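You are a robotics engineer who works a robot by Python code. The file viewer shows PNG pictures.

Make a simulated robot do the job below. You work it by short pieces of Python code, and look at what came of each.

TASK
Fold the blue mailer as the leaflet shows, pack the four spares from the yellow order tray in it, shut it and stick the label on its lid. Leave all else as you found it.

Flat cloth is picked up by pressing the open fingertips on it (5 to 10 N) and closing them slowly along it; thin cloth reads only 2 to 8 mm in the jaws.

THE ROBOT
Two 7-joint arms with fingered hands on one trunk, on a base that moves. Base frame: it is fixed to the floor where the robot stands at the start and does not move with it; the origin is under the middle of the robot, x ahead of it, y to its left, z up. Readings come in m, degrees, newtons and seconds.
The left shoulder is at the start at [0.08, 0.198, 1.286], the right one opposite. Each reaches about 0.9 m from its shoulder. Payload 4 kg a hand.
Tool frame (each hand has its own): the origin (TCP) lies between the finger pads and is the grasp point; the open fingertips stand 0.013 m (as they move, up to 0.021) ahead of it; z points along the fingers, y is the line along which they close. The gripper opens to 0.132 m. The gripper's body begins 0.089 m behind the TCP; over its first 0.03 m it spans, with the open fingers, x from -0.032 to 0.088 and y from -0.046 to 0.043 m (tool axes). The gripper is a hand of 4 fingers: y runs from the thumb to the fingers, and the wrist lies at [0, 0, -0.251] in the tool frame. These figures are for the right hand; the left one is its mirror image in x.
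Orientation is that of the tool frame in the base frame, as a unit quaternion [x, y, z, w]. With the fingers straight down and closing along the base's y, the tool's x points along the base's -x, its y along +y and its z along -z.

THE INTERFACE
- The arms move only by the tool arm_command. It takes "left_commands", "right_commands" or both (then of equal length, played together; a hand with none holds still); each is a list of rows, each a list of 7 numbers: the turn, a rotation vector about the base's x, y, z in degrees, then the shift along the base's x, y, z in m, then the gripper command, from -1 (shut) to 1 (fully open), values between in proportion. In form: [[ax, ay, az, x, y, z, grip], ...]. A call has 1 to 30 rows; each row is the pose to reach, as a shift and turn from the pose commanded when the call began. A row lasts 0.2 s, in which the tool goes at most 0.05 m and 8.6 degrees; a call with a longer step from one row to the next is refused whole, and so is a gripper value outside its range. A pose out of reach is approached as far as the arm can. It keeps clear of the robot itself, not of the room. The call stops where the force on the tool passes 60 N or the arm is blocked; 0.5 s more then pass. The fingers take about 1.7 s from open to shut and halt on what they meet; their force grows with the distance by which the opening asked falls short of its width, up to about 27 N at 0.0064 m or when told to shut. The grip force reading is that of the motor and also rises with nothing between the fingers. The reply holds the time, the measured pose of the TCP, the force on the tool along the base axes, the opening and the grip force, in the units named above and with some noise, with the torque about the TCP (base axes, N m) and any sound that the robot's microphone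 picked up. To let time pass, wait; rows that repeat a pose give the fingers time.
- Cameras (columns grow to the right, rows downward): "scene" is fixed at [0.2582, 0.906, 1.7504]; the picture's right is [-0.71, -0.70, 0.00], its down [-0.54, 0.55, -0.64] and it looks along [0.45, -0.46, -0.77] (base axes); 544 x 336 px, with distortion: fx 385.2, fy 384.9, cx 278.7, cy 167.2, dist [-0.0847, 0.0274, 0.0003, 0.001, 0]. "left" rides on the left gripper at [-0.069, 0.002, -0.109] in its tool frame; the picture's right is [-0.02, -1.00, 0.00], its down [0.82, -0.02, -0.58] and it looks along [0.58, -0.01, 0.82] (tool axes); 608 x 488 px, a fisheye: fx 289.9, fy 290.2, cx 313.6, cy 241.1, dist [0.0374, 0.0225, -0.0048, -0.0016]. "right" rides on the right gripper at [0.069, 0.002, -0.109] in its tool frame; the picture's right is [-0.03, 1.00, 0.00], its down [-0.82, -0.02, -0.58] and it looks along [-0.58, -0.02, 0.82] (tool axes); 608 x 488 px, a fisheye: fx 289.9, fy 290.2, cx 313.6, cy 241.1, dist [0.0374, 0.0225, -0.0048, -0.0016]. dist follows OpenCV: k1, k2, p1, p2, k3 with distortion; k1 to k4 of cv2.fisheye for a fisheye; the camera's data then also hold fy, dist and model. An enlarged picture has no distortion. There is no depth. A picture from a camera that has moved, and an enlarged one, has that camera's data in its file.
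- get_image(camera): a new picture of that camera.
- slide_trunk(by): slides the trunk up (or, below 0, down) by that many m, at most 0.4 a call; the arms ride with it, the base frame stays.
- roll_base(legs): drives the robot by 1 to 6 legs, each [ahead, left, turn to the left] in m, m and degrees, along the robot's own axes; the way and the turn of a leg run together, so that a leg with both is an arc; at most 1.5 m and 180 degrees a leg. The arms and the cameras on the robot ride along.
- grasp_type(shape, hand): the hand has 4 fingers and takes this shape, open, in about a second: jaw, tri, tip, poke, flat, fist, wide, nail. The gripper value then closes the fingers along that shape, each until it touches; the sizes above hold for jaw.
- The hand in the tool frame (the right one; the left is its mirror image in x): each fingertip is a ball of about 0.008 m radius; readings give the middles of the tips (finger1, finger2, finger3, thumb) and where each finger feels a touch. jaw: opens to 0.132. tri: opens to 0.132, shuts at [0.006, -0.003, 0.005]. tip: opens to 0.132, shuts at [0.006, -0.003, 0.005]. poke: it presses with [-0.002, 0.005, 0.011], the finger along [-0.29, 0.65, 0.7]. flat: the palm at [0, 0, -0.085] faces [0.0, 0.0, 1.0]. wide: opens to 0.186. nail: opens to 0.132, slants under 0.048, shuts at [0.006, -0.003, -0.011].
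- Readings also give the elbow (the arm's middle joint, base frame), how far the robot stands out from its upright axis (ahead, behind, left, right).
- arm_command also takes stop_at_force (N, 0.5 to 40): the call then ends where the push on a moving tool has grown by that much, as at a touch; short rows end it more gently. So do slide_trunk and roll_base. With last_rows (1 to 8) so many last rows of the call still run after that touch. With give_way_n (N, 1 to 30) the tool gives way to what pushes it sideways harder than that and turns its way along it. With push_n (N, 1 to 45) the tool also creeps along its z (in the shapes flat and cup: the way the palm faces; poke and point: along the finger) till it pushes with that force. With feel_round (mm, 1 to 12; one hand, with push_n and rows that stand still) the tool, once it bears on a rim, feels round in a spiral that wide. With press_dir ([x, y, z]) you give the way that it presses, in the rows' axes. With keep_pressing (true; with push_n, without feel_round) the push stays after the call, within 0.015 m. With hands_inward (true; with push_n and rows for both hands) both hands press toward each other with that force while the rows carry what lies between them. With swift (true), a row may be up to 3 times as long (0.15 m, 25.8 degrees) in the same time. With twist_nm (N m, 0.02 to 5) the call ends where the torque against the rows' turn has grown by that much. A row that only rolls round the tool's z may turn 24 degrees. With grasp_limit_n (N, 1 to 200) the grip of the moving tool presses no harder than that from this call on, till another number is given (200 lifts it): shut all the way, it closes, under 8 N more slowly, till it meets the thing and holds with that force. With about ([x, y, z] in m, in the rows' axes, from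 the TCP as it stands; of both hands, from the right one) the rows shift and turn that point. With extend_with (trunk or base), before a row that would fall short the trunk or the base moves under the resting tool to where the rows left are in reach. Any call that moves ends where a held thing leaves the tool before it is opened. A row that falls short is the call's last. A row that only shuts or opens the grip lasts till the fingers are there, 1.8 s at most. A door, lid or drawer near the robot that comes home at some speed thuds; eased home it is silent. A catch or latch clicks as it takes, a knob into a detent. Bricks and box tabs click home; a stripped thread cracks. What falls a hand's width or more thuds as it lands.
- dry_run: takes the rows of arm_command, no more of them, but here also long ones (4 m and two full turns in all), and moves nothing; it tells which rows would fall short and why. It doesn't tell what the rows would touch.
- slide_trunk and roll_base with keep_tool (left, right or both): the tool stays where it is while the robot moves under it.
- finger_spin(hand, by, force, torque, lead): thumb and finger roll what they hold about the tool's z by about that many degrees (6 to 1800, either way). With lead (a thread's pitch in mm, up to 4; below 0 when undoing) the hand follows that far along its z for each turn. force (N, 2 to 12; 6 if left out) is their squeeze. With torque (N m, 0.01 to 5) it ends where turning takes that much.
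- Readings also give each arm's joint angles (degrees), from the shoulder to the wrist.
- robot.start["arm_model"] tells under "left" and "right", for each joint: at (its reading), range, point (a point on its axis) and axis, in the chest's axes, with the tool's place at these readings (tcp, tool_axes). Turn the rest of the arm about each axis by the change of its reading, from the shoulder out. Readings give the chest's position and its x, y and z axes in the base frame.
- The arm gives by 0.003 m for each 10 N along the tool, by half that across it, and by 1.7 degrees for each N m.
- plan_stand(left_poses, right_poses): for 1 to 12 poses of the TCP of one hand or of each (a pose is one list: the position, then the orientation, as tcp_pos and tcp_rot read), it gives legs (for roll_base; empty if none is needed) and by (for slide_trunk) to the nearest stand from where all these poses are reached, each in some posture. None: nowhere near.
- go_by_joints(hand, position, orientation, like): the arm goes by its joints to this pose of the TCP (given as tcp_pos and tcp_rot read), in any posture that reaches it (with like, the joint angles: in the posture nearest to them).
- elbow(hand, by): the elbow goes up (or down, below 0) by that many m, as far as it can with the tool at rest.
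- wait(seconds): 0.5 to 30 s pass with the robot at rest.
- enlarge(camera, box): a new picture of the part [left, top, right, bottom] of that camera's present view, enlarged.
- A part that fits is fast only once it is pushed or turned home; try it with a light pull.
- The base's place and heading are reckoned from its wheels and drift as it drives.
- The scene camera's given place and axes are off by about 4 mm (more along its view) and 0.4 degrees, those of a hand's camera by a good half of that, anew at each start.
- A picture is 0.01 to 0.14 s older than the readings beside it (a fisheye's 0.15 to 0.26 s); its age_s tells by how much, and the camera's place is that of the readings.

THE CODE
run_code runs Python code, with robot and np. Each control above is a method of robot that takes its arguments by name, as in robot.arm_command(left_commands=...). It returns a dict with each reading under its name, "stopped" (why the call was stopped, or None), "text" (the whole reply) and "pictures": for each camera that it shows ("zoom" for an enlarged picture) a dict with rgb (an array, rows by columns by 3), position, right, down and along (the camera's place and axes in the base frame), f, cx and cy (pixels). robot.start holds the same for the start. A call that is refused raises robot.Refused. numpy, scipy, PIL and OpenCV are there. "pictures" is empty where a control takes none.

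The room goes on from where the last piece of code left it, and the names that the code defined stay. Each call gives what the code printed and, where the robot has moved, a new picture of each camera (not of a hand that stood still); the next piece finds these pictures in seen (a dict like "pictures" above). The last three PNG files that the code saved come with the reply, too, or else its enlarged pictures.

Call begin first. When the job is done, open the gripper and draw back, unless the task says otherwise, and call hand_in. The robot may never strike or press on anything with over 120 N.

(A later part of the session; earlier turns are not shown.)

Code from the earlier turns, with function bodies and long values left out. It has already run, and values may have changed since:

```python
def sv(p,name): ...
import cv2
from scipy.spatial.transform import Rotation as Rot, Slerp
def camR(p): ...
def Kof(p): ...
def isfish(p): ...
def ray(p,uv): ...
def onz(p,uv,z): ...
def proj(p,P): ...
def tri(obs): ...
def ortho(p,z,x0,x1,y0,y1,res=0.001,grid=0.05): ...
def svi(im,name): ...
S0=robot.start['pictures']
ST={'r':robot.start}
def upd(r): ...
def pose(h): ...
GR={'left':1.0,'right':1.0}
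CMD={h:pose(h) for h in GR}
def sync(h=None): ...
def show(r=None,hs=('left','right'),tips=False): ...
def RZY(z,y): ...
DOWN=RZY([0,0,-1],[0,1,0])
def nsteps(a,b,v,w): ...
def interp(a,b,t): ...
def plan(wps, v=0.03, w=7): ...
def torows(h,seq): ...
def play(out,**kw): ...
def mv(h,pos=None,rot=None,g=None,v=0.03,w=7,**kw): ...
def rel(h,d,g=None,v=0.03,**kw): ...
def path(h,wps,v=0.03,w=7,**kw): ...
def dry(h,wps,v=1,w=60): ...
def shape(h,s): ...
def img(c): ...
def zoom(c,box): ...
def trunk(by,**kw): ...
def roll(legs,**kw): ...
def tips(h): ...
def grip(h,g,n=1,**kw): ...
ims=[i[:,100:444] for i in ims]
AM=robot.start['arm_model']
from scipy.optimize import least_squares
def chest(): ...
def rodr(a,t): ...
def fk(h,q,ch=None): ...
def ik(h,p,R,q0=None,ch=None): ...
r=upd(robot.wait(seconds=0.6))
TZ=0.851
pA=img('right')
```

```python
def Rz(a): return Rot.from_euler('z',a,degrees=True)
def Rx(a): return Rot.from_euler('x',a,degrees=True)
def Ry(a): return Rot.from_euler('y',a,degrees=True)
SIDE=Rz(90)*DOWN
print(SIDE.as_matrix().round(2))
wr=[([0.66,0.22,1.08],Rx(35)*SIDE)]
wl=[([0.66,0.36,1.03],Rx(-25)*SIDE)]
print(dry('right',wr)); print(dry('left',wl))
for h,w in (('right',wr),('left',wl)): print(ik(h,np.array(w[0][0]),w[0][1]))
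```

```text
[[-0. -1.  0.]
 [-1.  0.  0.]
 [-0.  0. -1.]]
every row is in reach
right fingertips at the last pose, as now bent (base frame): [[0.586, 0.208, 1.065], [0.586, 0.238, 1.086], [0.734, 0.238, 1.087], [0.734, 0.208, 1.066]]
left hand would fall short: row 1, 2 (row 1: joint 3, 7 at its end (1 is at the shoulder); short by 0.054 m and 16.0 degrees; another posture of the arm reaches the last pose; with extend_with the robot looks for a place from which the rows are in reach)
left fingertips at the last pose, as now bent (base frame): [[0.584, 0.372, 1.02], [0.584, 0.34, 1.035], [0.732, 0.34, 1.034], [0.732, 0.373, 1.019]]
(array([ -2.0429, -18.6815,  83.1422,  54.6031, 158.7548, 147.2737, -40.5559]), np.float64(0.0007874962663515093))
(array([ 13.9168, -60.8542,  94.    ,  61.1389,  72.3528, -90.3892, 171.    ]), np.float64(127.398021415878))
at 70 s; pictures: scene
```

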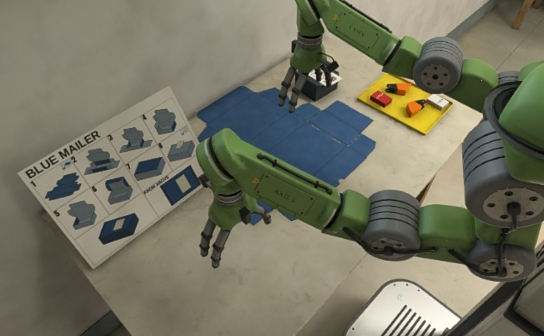

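```python
ch=(np.array([0.03,0.32,1.41]),np.eye(3))
seeds={'+':[0,-20,80,40,120,140,0],'-':[0,-20,80,40,50,-140,-90]}
for nm,yaw in (('near',0),('outer',90)):
  for lat,fw in [(0,0),(0,30),(0,60),(30,0),(30,30),(60,0),(60,30),(-20,0),(-20,30),(0,-20),(30,-20)]:
    R=Rx(lat)*Ry(-fw)*Rz(yaw)*DOWN
    s=''
    for b in '+-':
        q,e=ik('right',np.array([0.60,0.22,0.9]),R,seeds[b],ch); s+='  %s %s e%.0f'%(b,q.round().astype(int),e)
    print(nm,lat,fw,s)
print(onz(S0['scene'],[(45,212),(130,335),(325,35),(472,107),(330,285)],TZ))
```

```text
near 0 0   + [-11  13  43  35 144 111  65] e0  - [ -11   11   51   26   34 -106  -45] e0
near 0 30   + [-15 -19  54  59 150  76  85] e0  - [-15 -21  60  52  12 -74 -52] e0
near 0 60   + [-20 -26  37  71 134  34 125] e0  - [-20 -27  38  70 -29 -33 -38] e0
near 30 0   + [  1  34 -12  76 163 123  49] e16  - [   3   11   50   22   62 -103  -65] e0
near 30 30   + [ -7  12 -12 105 163  90  82] e42  - [  2 -24  63  47  50 -67 -76] e0
near 60 0   + [  8  39 -12  65 163 141  28] e87  - [  14   35   15   15   91 -107  -85] e0
near 60 30   + [ -8  11 -12 108 163  91  99] e118  - [ 14 -12  52  32  91 -76 -94] e0
near -20 0   + [-21  22  34  31 123 115  73] e0  - [ -21   21   40   23   17 -111  -33] e0
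near -20 30   + [-25 -11  49  53 125  85  90] e0  - [-25 -13  55  48  -7 -83 -40] e0
near 0 -20   + [-10  64 -11  19 147 112  63] e0  - [ -10   64  -11   19   40 -112  -44] e0
near 30 -20   + [  1  53 -12  38 163 124  40] e11  - [   2   62  -12   19   63 -111  -66] e4
outer 0 0   + [-11  11  49  28 146 108 -23] e0  - [ -11   12   45   33   35 -110 -133] e0
outer 0 30   + [-15 -21  60  52 151  74  -4] e0  - [ -15  -20   57   55   13  -75 -142] e0
outer 0 60   + [-20 -31  49  61 131  31  40] e0  - [ -20  -30   46   64  -32  -32 -125] e0
outer 30 0   + [  1  34 -12  76 163 123 -41] e16  - [   3   12   41   33   64 -107 -151] e0
outer 30 30   + [ -7  12 -12 105 163  90  -8] e42  - [   2  -20   52   57   51  -71 -163] e0
outer 60 0   + [  8  39 -12  65 163 141 -62] e87  - [  14   35    9   24   92 -109 -171] e0
outer 60 30   + [ -8  11 -12 108 163  91   9] e118  - [  14    4    6   72   89  -82 -171] e0
outer -20 0   + [-21  21  41  22 125 111 -14] e0  - [ -21   22   37   26   18 -113 -122] e0
outer -20 30   + [-25 -15  59  43 126  82   3] e0  - [ -25  -14   56   46   -7  -83 -130] e0
outer 0 -20   + [-10  64 -11  19 147 112 -27] e0  - [ -10   64  -10   19   40 -112 -134] e0
outer 30 -20   + [  1  53 -12  38 163 124 -50] e11  - [   2   62  -12   19   63 -111 -156] e4
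[[ 1.1486  0.9528  0.851 ]
 [ 0.6803  0.9596  0.851 ]
 [ 1.171  -0.3147  0.851 ]
 [ 0.4889 -0.3245  0.851 ]
 [ 0.4348  0.5466  0.851 ]]
at 70 s; pictures: none, as the robot has not moved
```

```python
trunk(0.045)
NEAR={'right':DOWN,'left':Rz(180)*DOWN}
mv('right',[0.66,0.10,1.10],DOWN)
wl=[([0.62,0.62,1.07],Rz(-90)*DOWN),([0.66,0.60,1.07],Ry(-20)*Rz(-179)*DOWN),([0.70,0.60,1.20],Ry(-70)*Rz(-179)*DOWN)]
print(dry('left',wl))
path('left',wl); show()
shape('left','nail'); grip('left',-0.3,8)
c=proj(S0['scene'],pose('left')[0])[0]; print(c)
sv(zoom('scene',[c[0]-45,c[1]-28,c[0]+45,c[1]+28]),'a.png')
print(ST['r']['left_joint angles'])
```

```text
every row is in reach
left fingertips at the last pose, as now bent (base frame): [[0.698, 0.524, 1.184], [0.71, 0.525, 1.218], [0.71, 0.673, 1.216], [0.697, 0.672, 1.182]]
t 82.4 stopped: None
  left [0.6975 0.5986 1.2013] z [ 0.94 -0.   -0.35] y [ 0.   -1.    0.02] F [0.2, -0.5, -0.3] w 0.1317 gf 0.1
  right [0.6582 0.0987 1.1034] z [ 0. -0. -1.] y [-0.01  1.   -0.  ] F [0.3, 0.3, 0.1] w 0.1303 gf 0.1
  > left joints allow a turn about the tool's z of: [80.0, -140.0]
[228.6532 142.2201]
[35.3, -26.7, 38.4, 120.2, 58.9, -82.9, -92.4]
at 87 s; pictures: scene, right, left, a.png
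```

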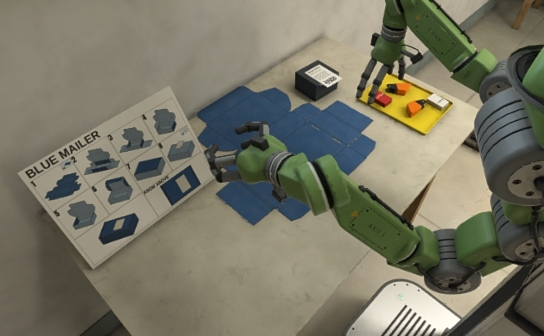

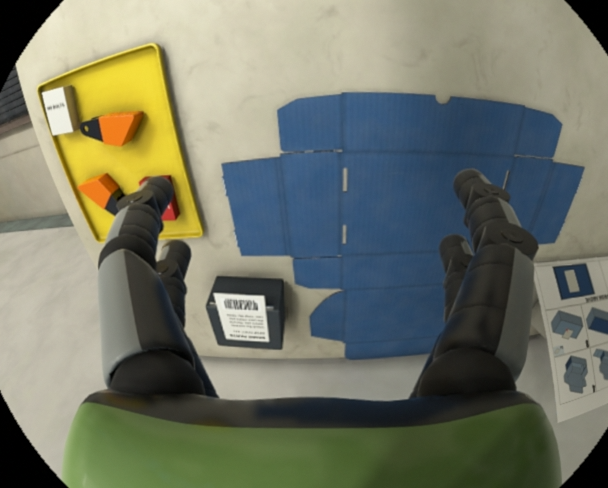

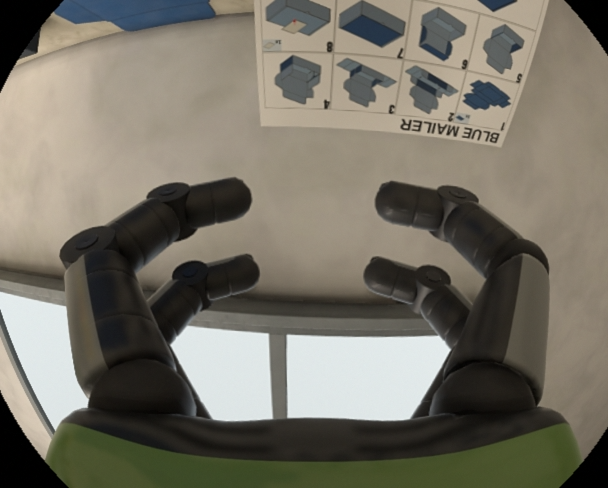

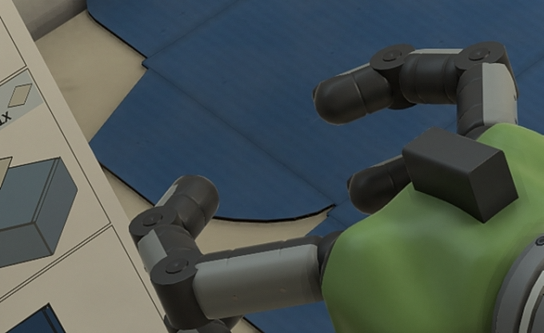

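```python
z=zoom('left',[160,160,280,300]); nz=z['rgb']
mv('left',[0.76,0.66,1.13],Ry(-45)*Rz(-179)*DOWN); grip('left',1,6); upd(robot.wait(seconds=0.5))
p=img('left'); sv(p,'c.png'); svi(nz.astype(np.uint8),'b.png')
```

```text
at 91 s; pictures: scene, left, c.png, b.png
```

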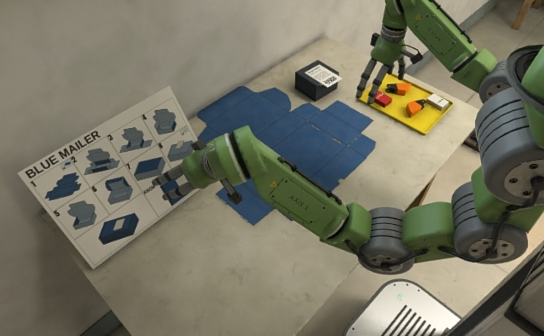

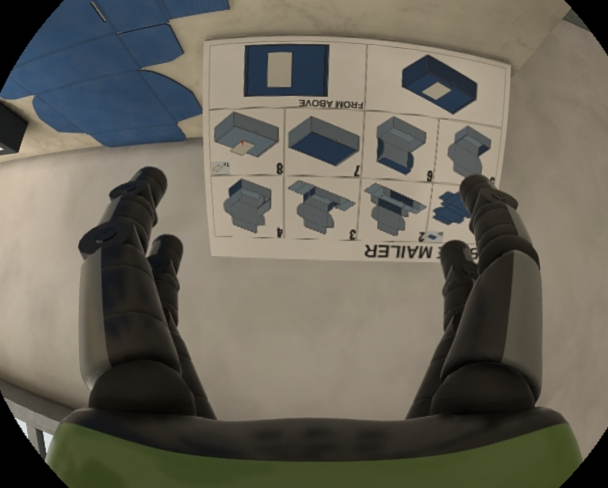

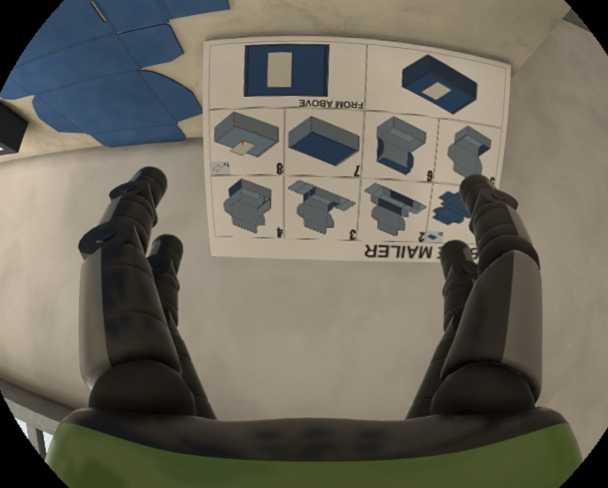

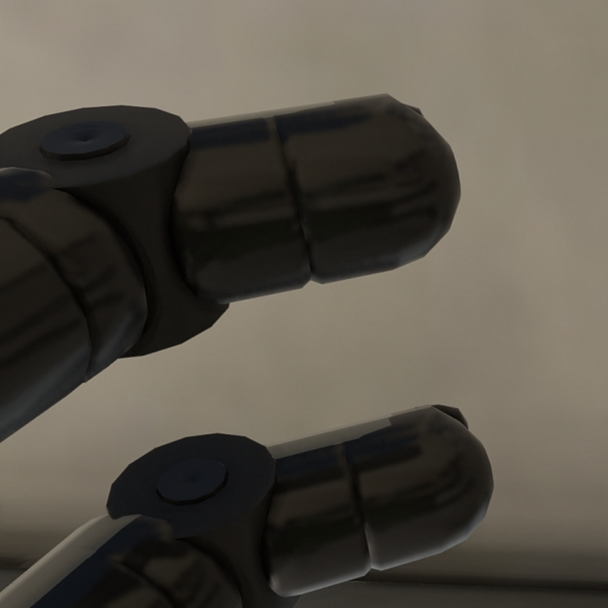

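```python
def up(z): return np.ascontiguousarray(np.rot90(np.asarray(z['rgb']).astype(np.uint8),2))
def gam(im,g=0.7): return (255*(im/255.)**g).astype(np.uint8)
a=[up(zoom('left',b)) for b in ([355,160,445,250],[278,160,368,250],[200,160,290,250],[425,105,515,195])]
svi(gam(np.vstack([np.hstack(a[:2]),np.hstack(a[2:])])),'a.png')
a=[up(zoom('left',b)) for b in ([355,100,445,190],[200,100,290,190],[230,20,340,130],[390,35,490,135])]
svi(gam(np.vstack([np.hstack(a[:2]),np.hstack(a[2:])])),'b.png')
```

```text
at 91 s; pictures: a.png, b.png
```

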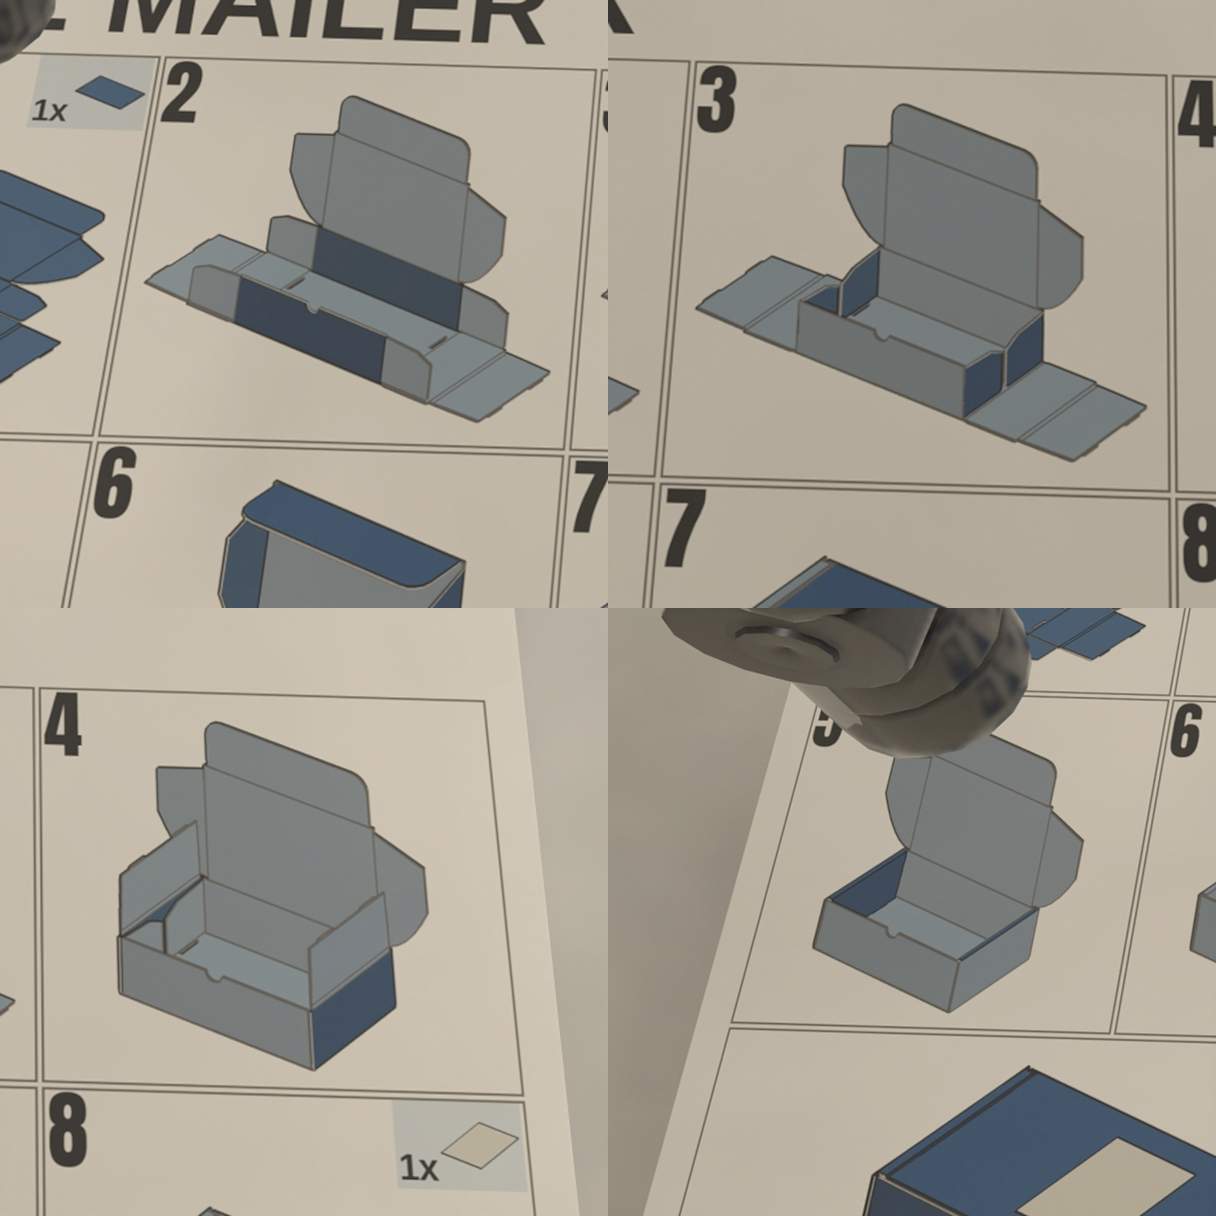

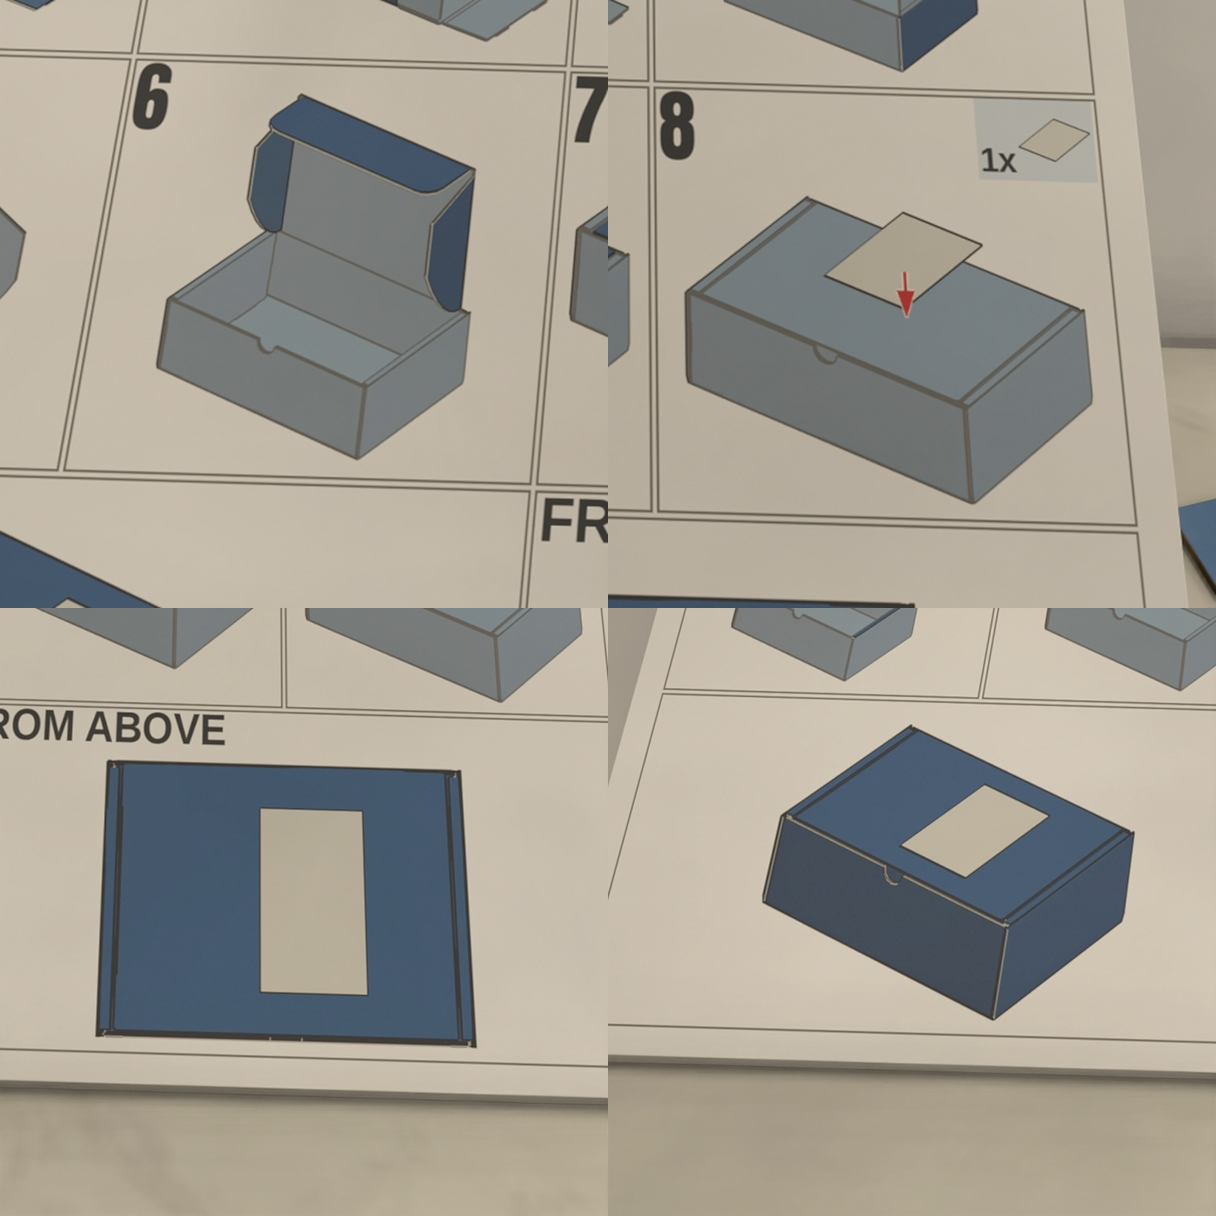

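```python
H=cv2.getPerspectiveTransform(np.float32([(108,761),(460,771),(476,1046),(97,1036)]),np.float32([(0.085,0.134),(0.085,-0.134),(-0.085,-0.134),(-0.085,0.134)]))
print(cv2.perspectiveTransform(np.float32([[(260,808),(362,811),(367,995),(260,992)]]),H))
mv('left',[0.60,0.60,1.08],Ry(-15)*NEAR['left']); 
Rr=Ry(-60)*DOWN
mv('right',[0.76,0.05,1.14],Rr); show(); print(ST['r']['right_joint angles'])
q,e=ik('right',CMD['right'][0],Rr,[0,-30,40,70,-20,-35,-40]); print(q,e)
try:
    r=upd(robot.go_by_joints(hand='right',position=CMD['right'][0].tolist(),orientation=Rr.as_quat().tolist(),like=q.tolist())); sync(); show(); print(r['right_joint angles'])
except robot.Refused as e: print('refused',e)
```

```text
[[[ 0.0569  0.0185]
  [ 0.0568 -0.0583]
  [-0.057  -0.0578]
  [-0.0569  0.0188]]]
t 94.9 stopped: None
  left [0.5976 0.5998 1.0825] z [ 0.26 -0.   -0.97] y [-0. -1. -0.] F [0.7, -0.2, -0.9] w 0.1316 gf 0.2
  right [0.7579 0.0483 1.1427] z [ 0.86  0.   -0.51] y [-0.  1. -0.] F [-0.3, 0.2, -1.1] w 0.1303 gf 0.1
  > right joints allow a turn about the tool's z of: [100.0, -240.0]
[3.0, -25.8, 42.8, 108.4, 161.2, 77.8, 64.8]
[  1.9414 -39.7305  64.3627  92.9634  20.6977 -67.6493 -73.7167] 0.000902368955591524
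t 98.5 stopped: None
  left [0.5976 0.5998 1.0825] z [ 0.26 -0.   -0.97] y [-0. -1. -0.] F [-0.6, -0.3, 0.5] w 0.1316 gf 0.0
  right [0.7609 0.0481 1.139 ] z [ 0.86  0.01 -0.5 ] y [-0.  1.  0.] F [0.9, -0.7, 0.1] w 0.1304 gf 0.0
[2.8, -40.2, 63.8, 92.2, 21.3, -65.6, -75.4]
at 99 s; pictures: scene, right, left
```

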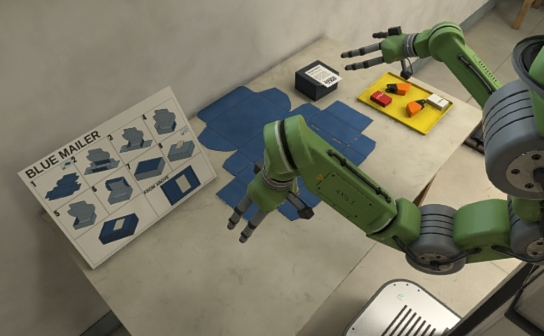

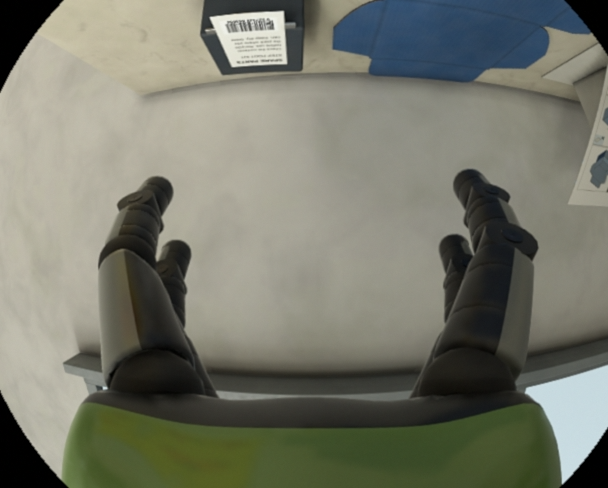

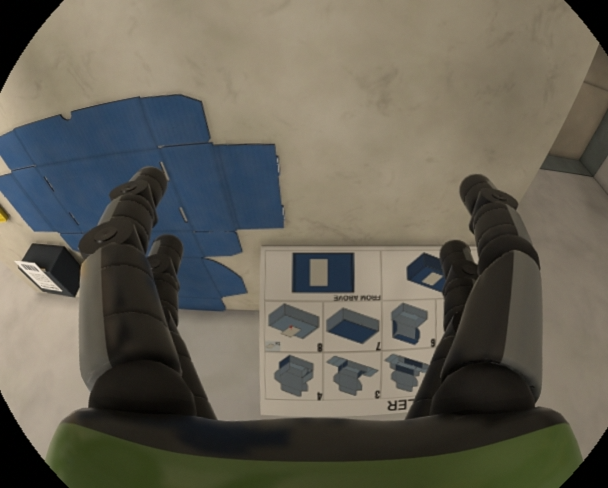

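```python
path('right',[([0.74,0.15,1.05],Ry(-20)*DOWN),([0.83,0.263,0.90],DOWN,1)]); show(hs=['right'])
mv('right',[0.83,0.263,0.875])
r=rel('right',[0,0,-0.02],v=0.002,stop_at_force=3); show(hs=['right'],tips=True)
r=rel('right',[-0.16,0,0],v=0.01,push_n=6); show(hs=['right'],tips=True)
```

```text
!! deviates right [-0.0073 -0.0053  0.0132] 1.7787964935696576
t 102.5 stopped: None
  right [0.8227 0.2577 0.9132] z [ 0.03 -0.01 -1.  ] y [ 0.    1.   -0.01] F [-0.2, 0.2, 0.5] w 0.1304 gf 0.0
  > right hand out of reach, approached as far as the arm can: row 13 (row 13: the arm is stretched; short by 0.016 m and 1.0 degrees)
  > right joints allow a turn about the tool's z of: [220.0, -120.0]
!! deviates right [-0.0066 -0.0063  0.0339] 0.0
!! deviates right [-0.0007  0.0003  0.0135] 0.0
t 104.6 stopped: None
  right [0.8227 0.257  0.9024] z [ 0.03 -0.01 -1.  ] y [ 0.    1.   -0.01] F [0.2, 0.5, -0.1] w 0.1304 gf 0.1
    tips [[0.8051, 0.3309, 0.8963], [0.841, 0.3302, 0.897], [0.8415, 0.1825, 0.8993], [0.8051, 0.1827, 0.8976]]
  > right hand out of reach, approached as far as the arm can: row 4 (row 4: the arm is stretched; short by 0.003 m and 0.0 degrees)
  > right joints allow a turn about the tool's z of: [220.0, -120.0]
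t 108.3 stopped: None
  right [0.662  0.2563 0.8662] z [ 0.04 -0.01 -1.  ] y [ 0.    1.   -0.01] F [2.0, -0.8, 3.3] w 0.1307 gf 0.0
    tips [[0.6445, 0.3316, 0.8605], [0.6806, 0.3294, 0.861], [0.6805, 0.1817, 0.863], [0.6442, 0.182, 0.8611]]
  > right_touch: [[0.0199, 0.0748, 0.0103], -, -, [0.0191, -0.0737, 0.012]]
  > right joints allow a turn about the tool's z of: [210.0, -140.0]
at 108 s; pictures: scene, right
```

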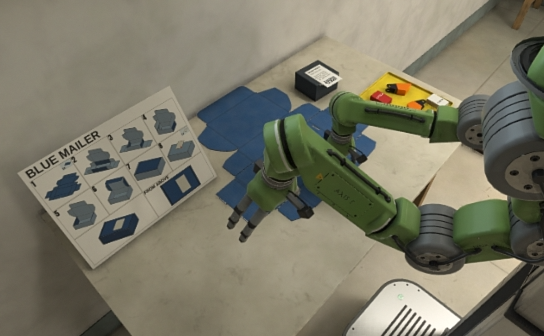

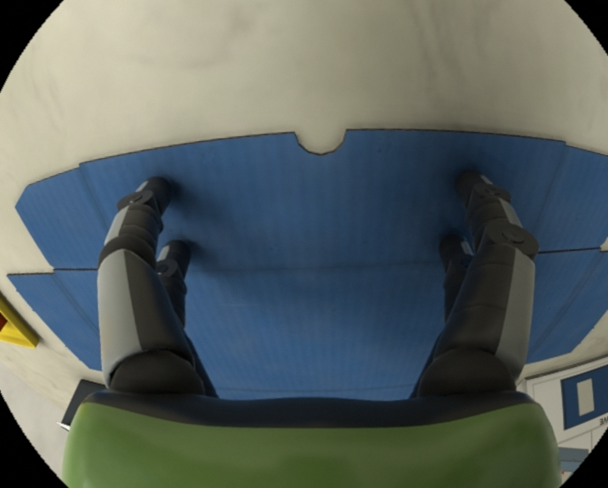

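```python
class Halt(Exception): pass
def ok(r):
    if r['stopped'] or 'out of reach' in r['text']:
        show(r); raise Halt()
    return r
def touched(r):
    if not (r['stopped'] and 'force on the tool changed' in r['stopped']):
        show(r); raise Halt()
    return r
ok(rel('right',[0,0,0.02]))
ok(mv('right',[0.77,0.263,0.88],DOWN))
touched(rel('right',[0,0,-0.025],v=0.002,stop_at_force=3)); show(hs=['right'],tips=True)
ok(rel('right',[0,0,0],push_n=6)); 
ok(rel('right',[-0.14,0,0],v=0.01,push_n=6)); show(hs=['right'],tips=True)
```

```text
t 112.4 stopped: stopped in row 8 (right hand): the force on the tool changed by as much as was asked; the commanded pose now lies on the row's line, as far along as the tool got
  right [0.7699 0.2631 0.8651] z [-0.01 -0.   -1.  ] y [-0.01  1.    0.  ] F [-0.5, -0.3, 1.8] w 0.1313 gf 0.1
    tips [[0.751, 0.3372, 0.8603], [0.7875, 0.3364, 0.8596], [0.7879, 0.188, 0.8586], [0.7526, 0.1887, 0.8603]]
  > right_touch: [-, -, [-0.018, -0.0754, 0.0114], -]
  > right joints allow a turn about the tool's z of: [210.0, -130.0]
  > stopped in row 8 (right hand): the force on the tool changed by as much as was asked; the commanded pose now lies on the row's line, as far along as the tool got
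t 116.3 stopped: None
  right [0.6298 0.2634 0.8649] z [-0.  0. -1.] y [-0.01  1.    0.  ] F [1.4, -0.6, 5.7] w 0.1314 gf 0.0
    tips [[0.6109, 0.3375, 0.8602], [0.6474, 0.3367, 0.8596], [0.6477, 0.1895, 0.8597], [0.6109, 0.1895, 0.8601]]
  > right_touch: [[0.0183, 0.0738, 0.0121], [-0.0173, 0.0741, 0.0121], [-0.0177, -0.0746, 0.0122], [0.0188, -0.074, 0.0114]]
  > right joints allow a turn about the tool's z of: [210.0, -150.0]
at 116 s; pictures: scene, right
```

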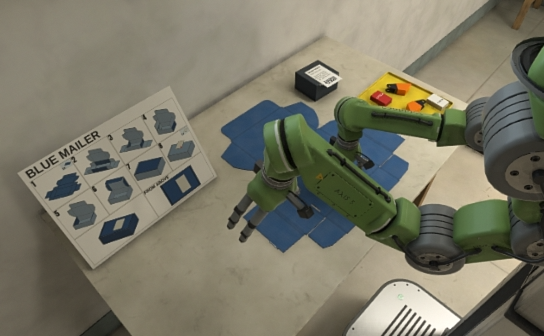

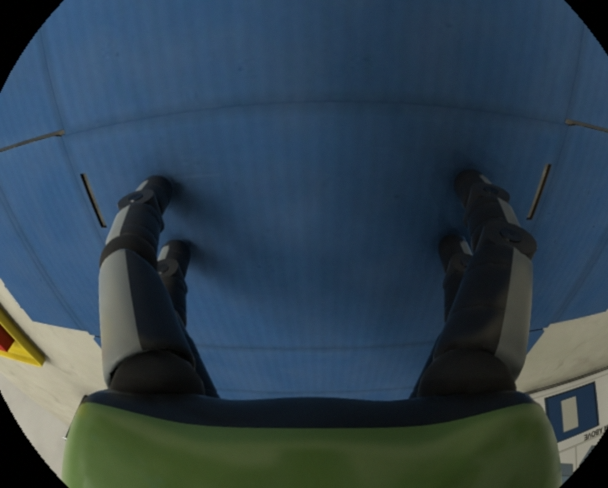

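```python
ok(mv('right',CMD['right'][0]+[-0.015,0.04,0],Rz(-1.3)*CMD['right'][1],v=0.01,push_n=6)); show(hs=['right'])
ok(rel('right',[0,0,0.03])); ok(mv('right',[0.66,0.27,1.08],DOWN))
roll([[-0.06,0.04,0.3]]); show(); print(ST['r']['robot x, y, heading'])
upd(robot.wait(seconds=0.5)); pA=img('right')
svi(ortho(pA,0.852,0.42,1.05,-0.03,0.64,res=0.0006,grid=0.05),'a.png')
```

```text
t 117.8 stopped: None
  right [0.6152 0.3024 0.8646] z [ 0.  0. -1.] y [0.02 1.   0.  ] F [1.8, -2.8, 6.4] w 0.1309 gf 0.0
  > right_touch: [[0.018, 0.0728, 0.0116], [-0.0176, 0.073, 0.0116], [-0.018, -0.0746, 0.0122], [0.0182, -0.0754, 0.0124]]
  > right joints allow a turn about the tool's z of: [200.0, -150.0]
t 122.7 stopped: None
  left [0.5308 0.6448 1.0864] z [ 0.27 -0.   -0.96] y [ 0.01 -1.    0.  ] F [-0.3, 0.7, -0.6] w 0.1316 gf 0.1
  right [0.5949 0.3146 1.0821] z [ 0. -0. -1.] y [-0.01  1.   -0.  ] F [0.4, 0.3, -0.2] w 0.1309 gf 0.0
[0.1203, 0.2996, 0.1]
at 123 s; pictures: scene, right, left, a.png
```

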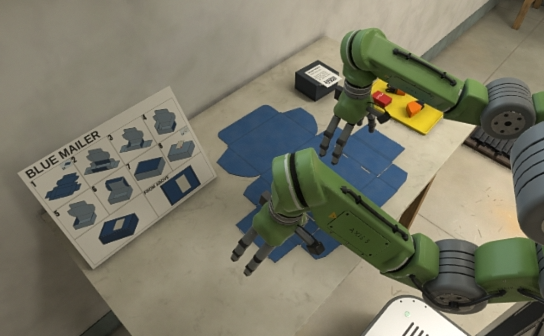

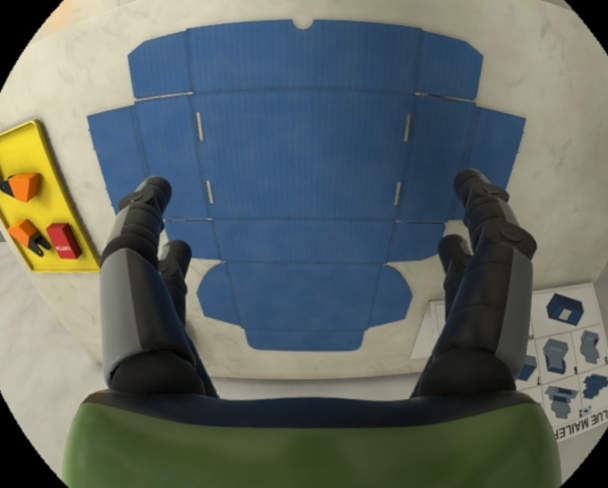

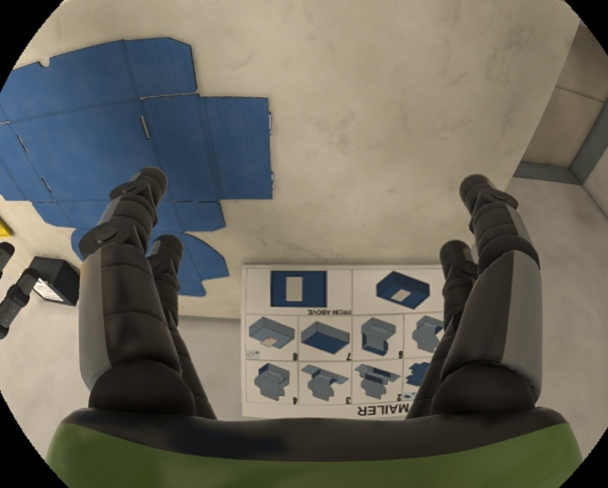

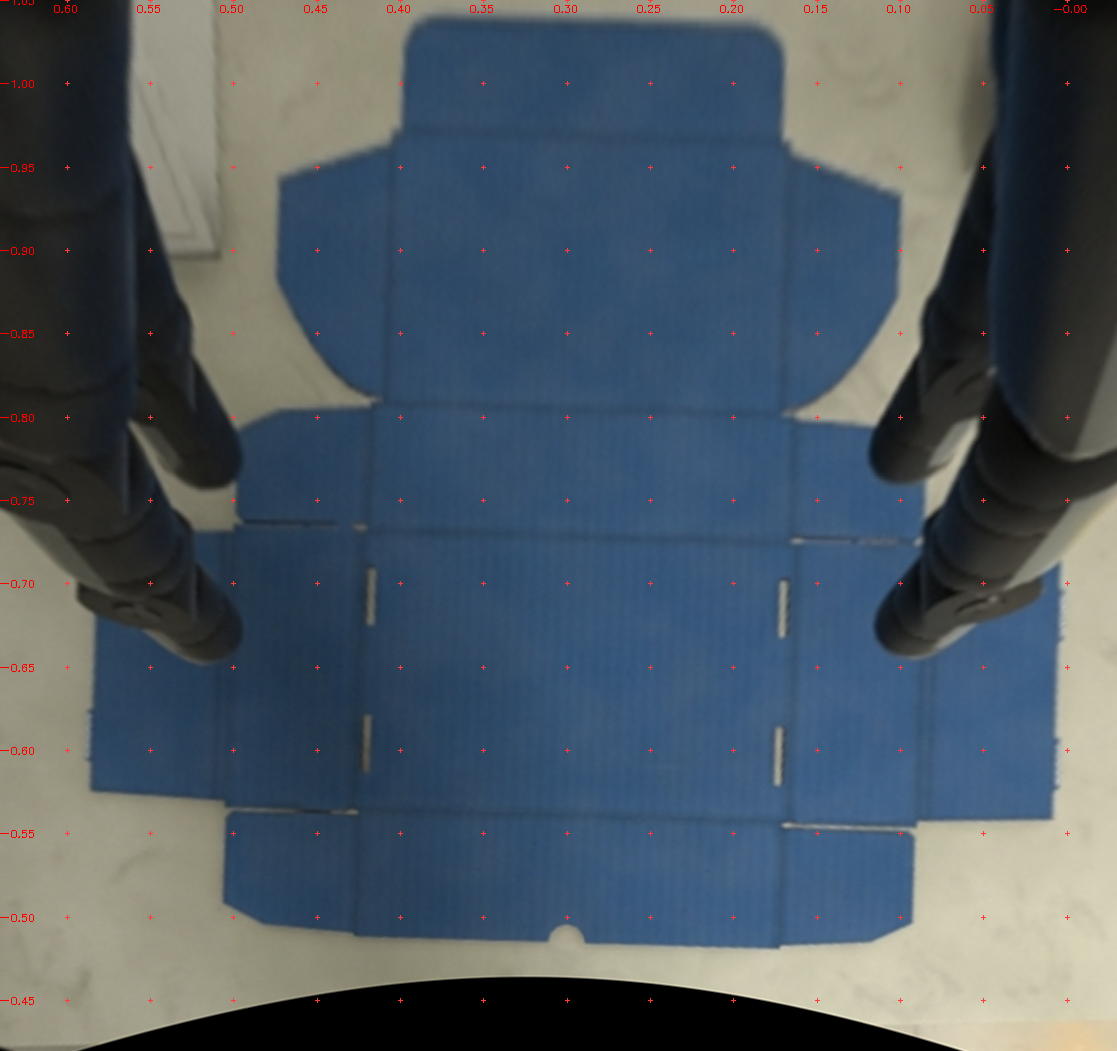

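```python
def zoomat(c,P,half,p=None):
    p=p or img(c); u=proj(p,P)[0]; W,Hh=(544,336) if c=='scene' else (608,488)
    hx=half; hy=half*(336/544 if c=='scene' else 1)
    u=np.clip(u,[hx,hy],[W-hx,Hh-hy])
    return zoom(c,[u[0]-hx,u[1]-hy,u[0]+hx,u[1]+hy])
ok(mv('right',[0.66,0.15,1.0],DOWN)); upd(robot.wait(seconds=0.6))
z=zoomat('right',[0.61,0.10,0.852],150)
svi(gam(ortho(z,0.852,0.52,0.74,-0.005,0.22,res=0.0002,grid=0.01)),'a.png')
ok(mv('left',[0.66,0.45,1.0],NEAR['left'])); upd(robot.wait(seconds=0.6))
z=zoomat('left',[0.61,0.49,0.852],150)
svi(gam(ortho(z,0.852,0.52,0.74,0.38,0.605,res=0.0002,grid=0.01)),'b.png')
```

```text
at 130 s; pictures: scene, right, left, a.png, b.png
```

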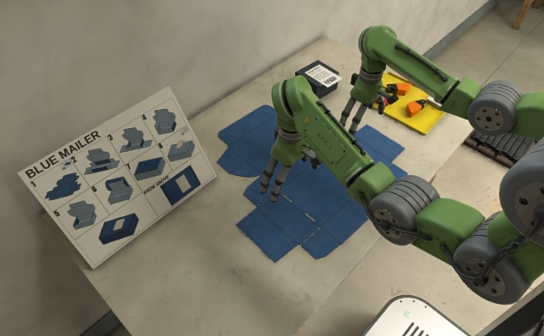

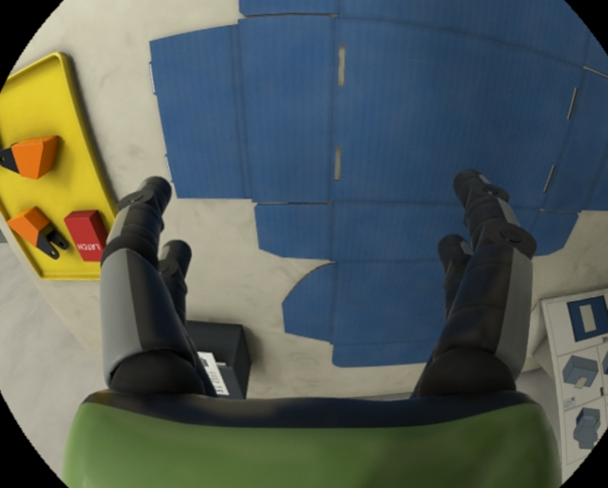

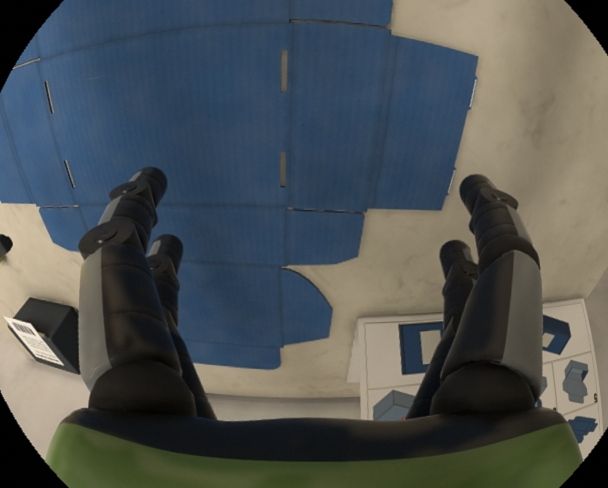

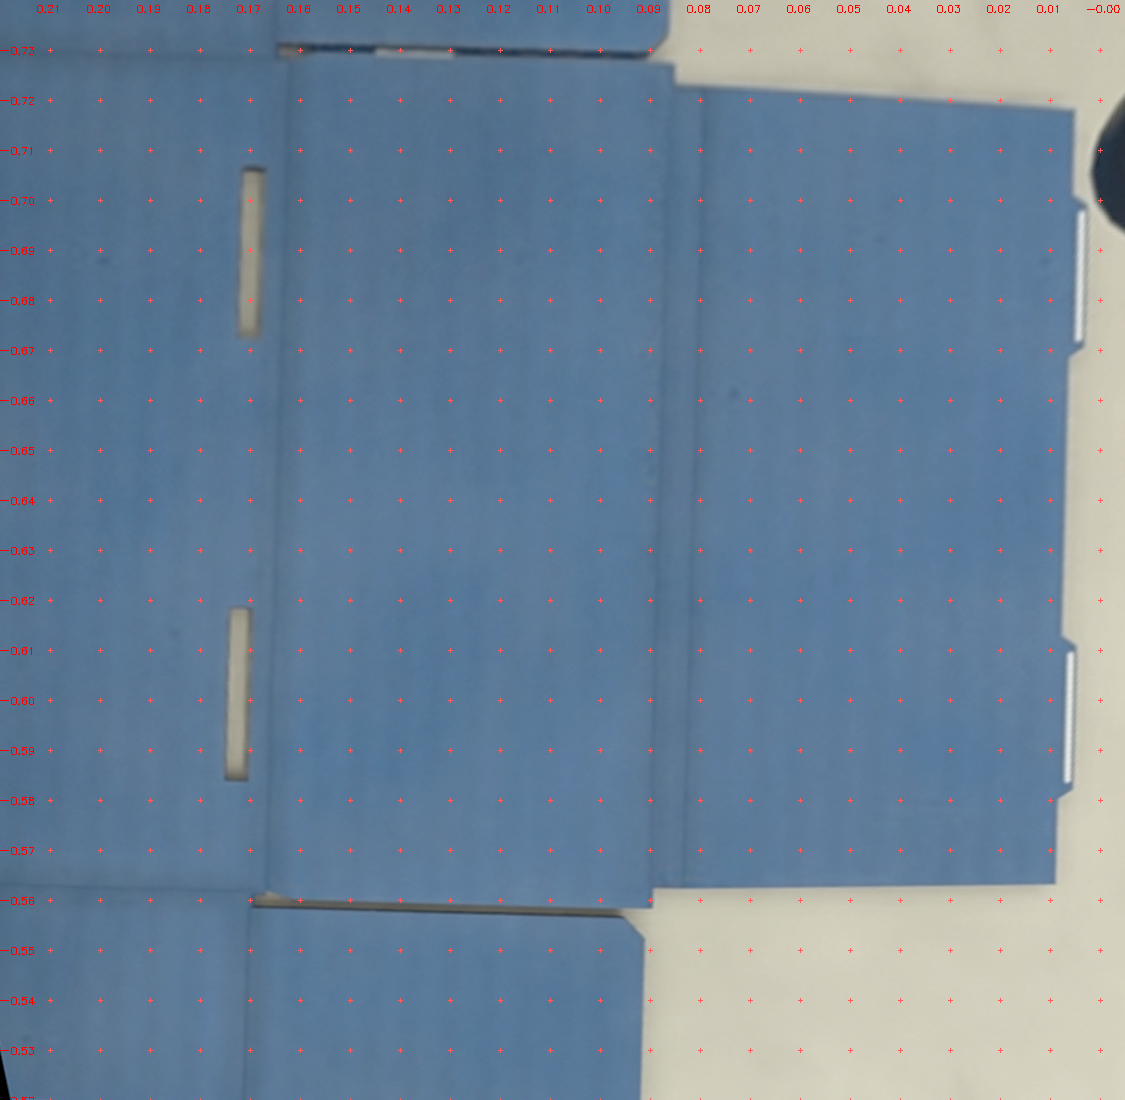

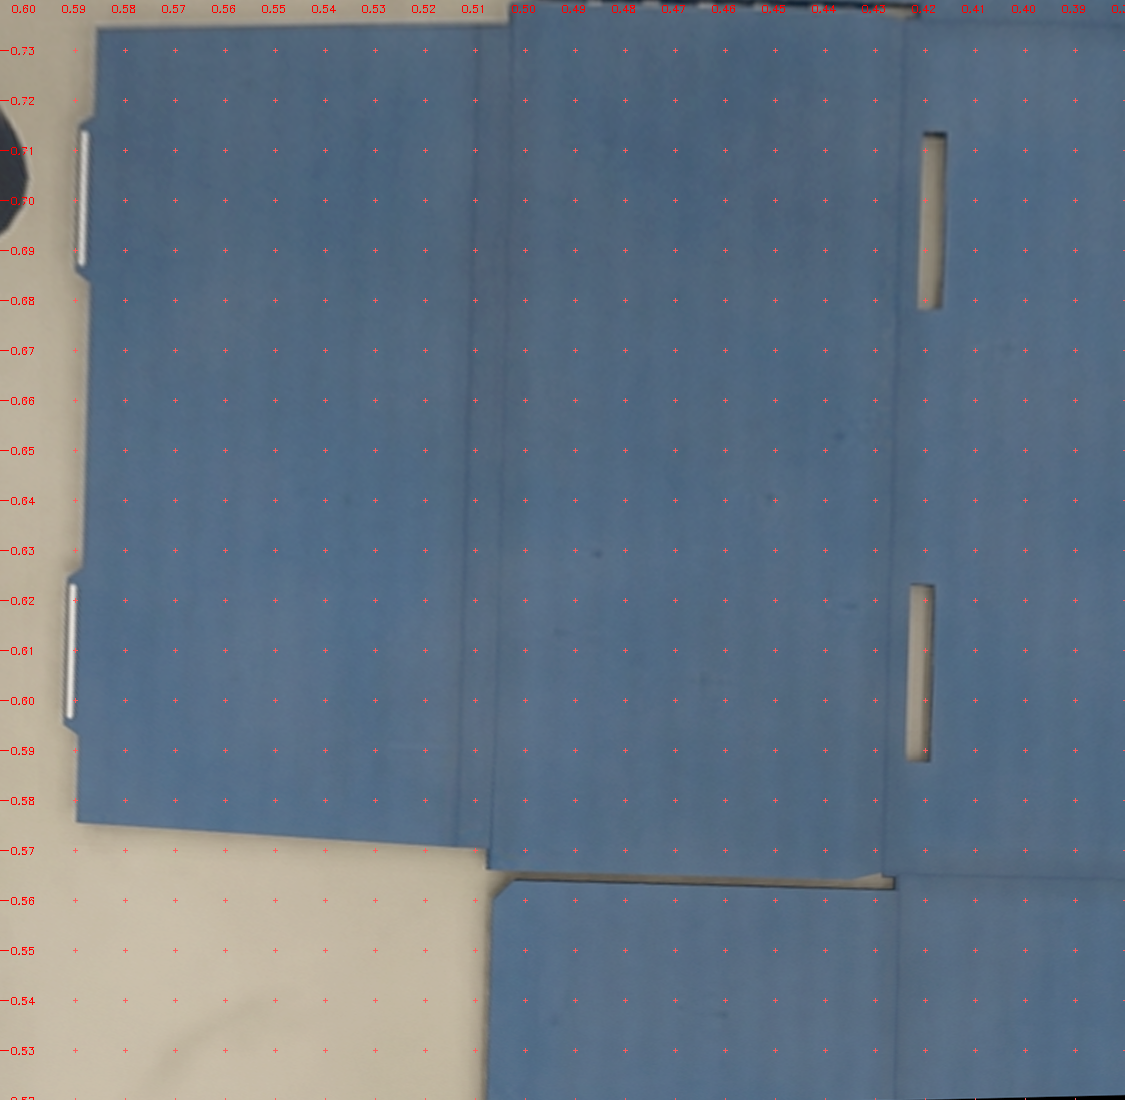

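```python
TZ=0.850; FZ=0.852
BOX={'c':np.array([0.648,0.2955]),'yaw':-1.5}
def B(u,v,h=0.0):
    a=np.radians(BOX['yaw']); c=BOX['c']
    return np.array([c[0]+u*np.cos(a)-v*np.sin(a),c[1]+u*np.sin(a)+v*np.cos(a),FZ+h])
def Binv(P):
    a=np.radians(BOX['yaw']); d=np.array(P)[...,:2]-BOX['c']
    return np.stack([d[...,0]*np.cos(a)+d[...,1]*np.sin(a),-d[...,0]*np.sin(a)+d[...,1]*np.cos(a),np.array(P)[...,2]-FZ],-1)
def BR(R): return Rz(BOX['yaw'])*R
def G(w): return w/0.066-1
def wtips(h):
    p,R=pose(h); return R.apply(tips(h))+p
def hold(h,n=10):
    return ok(play({h:[(CMD[h][0],CMD[h][1],GR[h])]*5},push_n=n,keep_pressing=True,press_dir=[0,0,-1]))
shape('left','jaw')
ok(mv('left',B(0.02,0.055,0.03),BR(NEAR['left']),G(0.10))); grip('left',G(0.10),2)
touched(rel('left',[0,0,-0.025],v=0.002,stop_at_force=3)); hold('left',10); show(hs=['left'],tips=True)
shape('right','nail')
RN=BR(Ry(-8)*SIDE)
ok(mv('right',B(-0.13,-0.08,0.07),RN,G(0.045))); grip('right',G(0.045),4); show(hs=['right'],tips=True)
print(Binv(wtips('right')), ST['r']['right_joint angles'])
```

```text
t 137.0 stopped: None
  left [0.6754 0.346  0.8674] z [-0. -0. -1.] y [-0.03 -1.    0.  ] F [-3.3, 0.6, 11.6] w 0.1005 gf 0.0
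    tips [[0.6561, 0.2892, 0.8616], [0.6912, 0.2873, 0.8624], [0.6952, 0.404, 0.8631], [0.659, 0.4047, 0.8628]]
  > left_mean force: [-2.68, 0.68, 9.38]
  > left_still pressing with: 10
  > left_touch: [[-0.018, 0.0617, 0.0145], [0.0188, 0.0621, 0.0138], [0.0193, -0.0634, 0.0128], -]
  > right_mean force: [-0.01, -0.12, -0.02]
  > left joints allow a turn about the tool's z of: [130.0, -220.0]
t 143.1 stopped: None
  right [0.5217 0.2164 0.9222] z [ 0.13 -0.01 -0.99] y [-0.99  0.02 -0.13] F [0.0, 0.4, -0.7] w 0.0439 gf 0.0
    tips [[0.4906, 0.1995, 0.9289], [0.4896, 0.2358, 0.9289], [0.5505, 0.2342, 0.9364], [0.5508, 0.1975, 0.9377]]
  > left_mean force: [-2.7, 0.11, 10.57]
  > left_still pressing with: 10
  > left_touch: [[-0.018, 0.0613, 0.0141], [0.0183, 0.0621, 0.0134], [0.0177, -0.0612, 0.0142], -]
  > right_mean force: [-0.03, 0.0, 0.06]
  > right joints allow a turn about the tool's z of: [300.0, -60.0]
[[-0.1548 -0.1001  0.0769]
 [-0.1568 -0.0638  0.0769]
 [-0.0959 -0.0639  0.0844]
 [-0.0946 -0.1005  0.0857]] [-22.1, -31.4, 51.3, 82.3, 35.9, -117.2, -117.6]
at 143 s; pictures: scene, right, left
```

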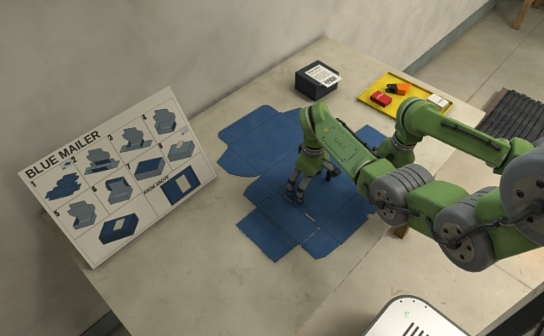

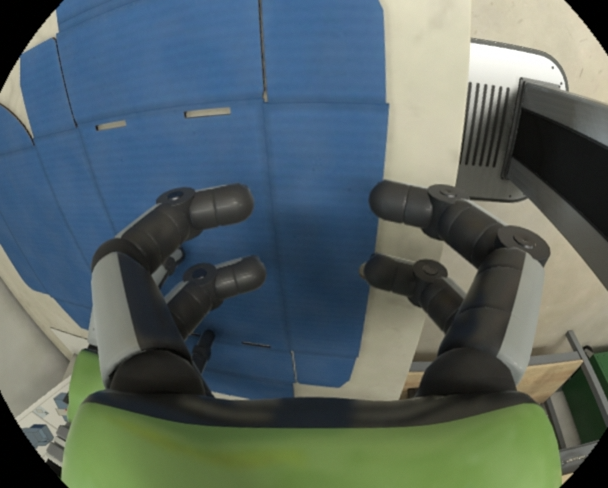

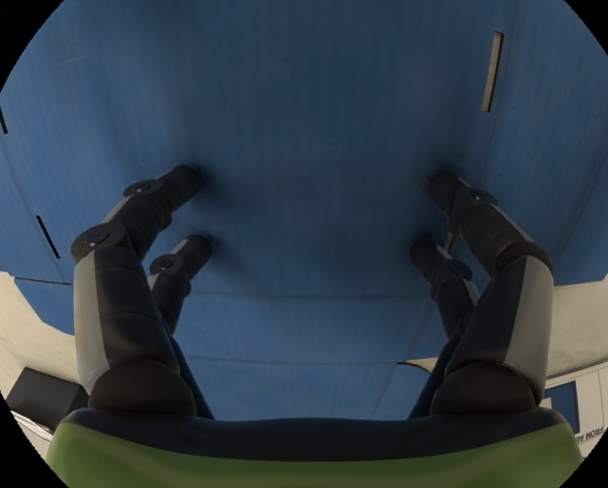

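```python
def settle(*hs):
    upd(robot.wait(seconds=0.5))
    for h in hs: sync(h)
settle('right')
NT=np.array([0,0.0305,-0.011])   # middle of the +y nail tips, tool frame, at 0.045 opening
def tcp_for(P,R,loc): return np.array(P)-R.apply(loc)
ok(mv('right',tcp_for(B(-0.172,-0.08,0.020),RN,NT),RN)); 
touched(rel('right',[0,0,-0.02],v=0.0015,stop_at_force=2.5)); settle(); show(hs=['right']); print(Binv(wtips('right')))
z=zoomat('right',wtips('right')[:2].mean(0),70); svi(gam(z['rgb']),'a.png')
```

```text
t 147.9 stopped: None
  right [0.5058 0.2192 0.8524] z [ 0.14 -0.   -0.99] y [-0.99  0.02 -0.14] F [0.2, -1.1, 1.3] w 0.0438 gf 0.0
  > left_mean force: [-1.19, 2.37, 10.18]
  > left_still pressing with: 10
  > left_touch: [[-0.0186, 0.062, 0.0128], -, [0.0183, -0.0631, 0.0141], -]
  > right_mean force: [0.2, 0.27, 1.74]
  > right_touch: [[0.018, 0.0311, -0.0028], [-0.0179, 0.0298, -0.0033], -, -]
[[-0.1708 -0.0978  0.007 ]
 [-0.1715 -0.0628  0.0079]
 [-0.1119 -0.0615  0.0148]
 [-0.1106 -0.0982  0.0159]]
at 148 s; pictures: scene, right, a.png
```

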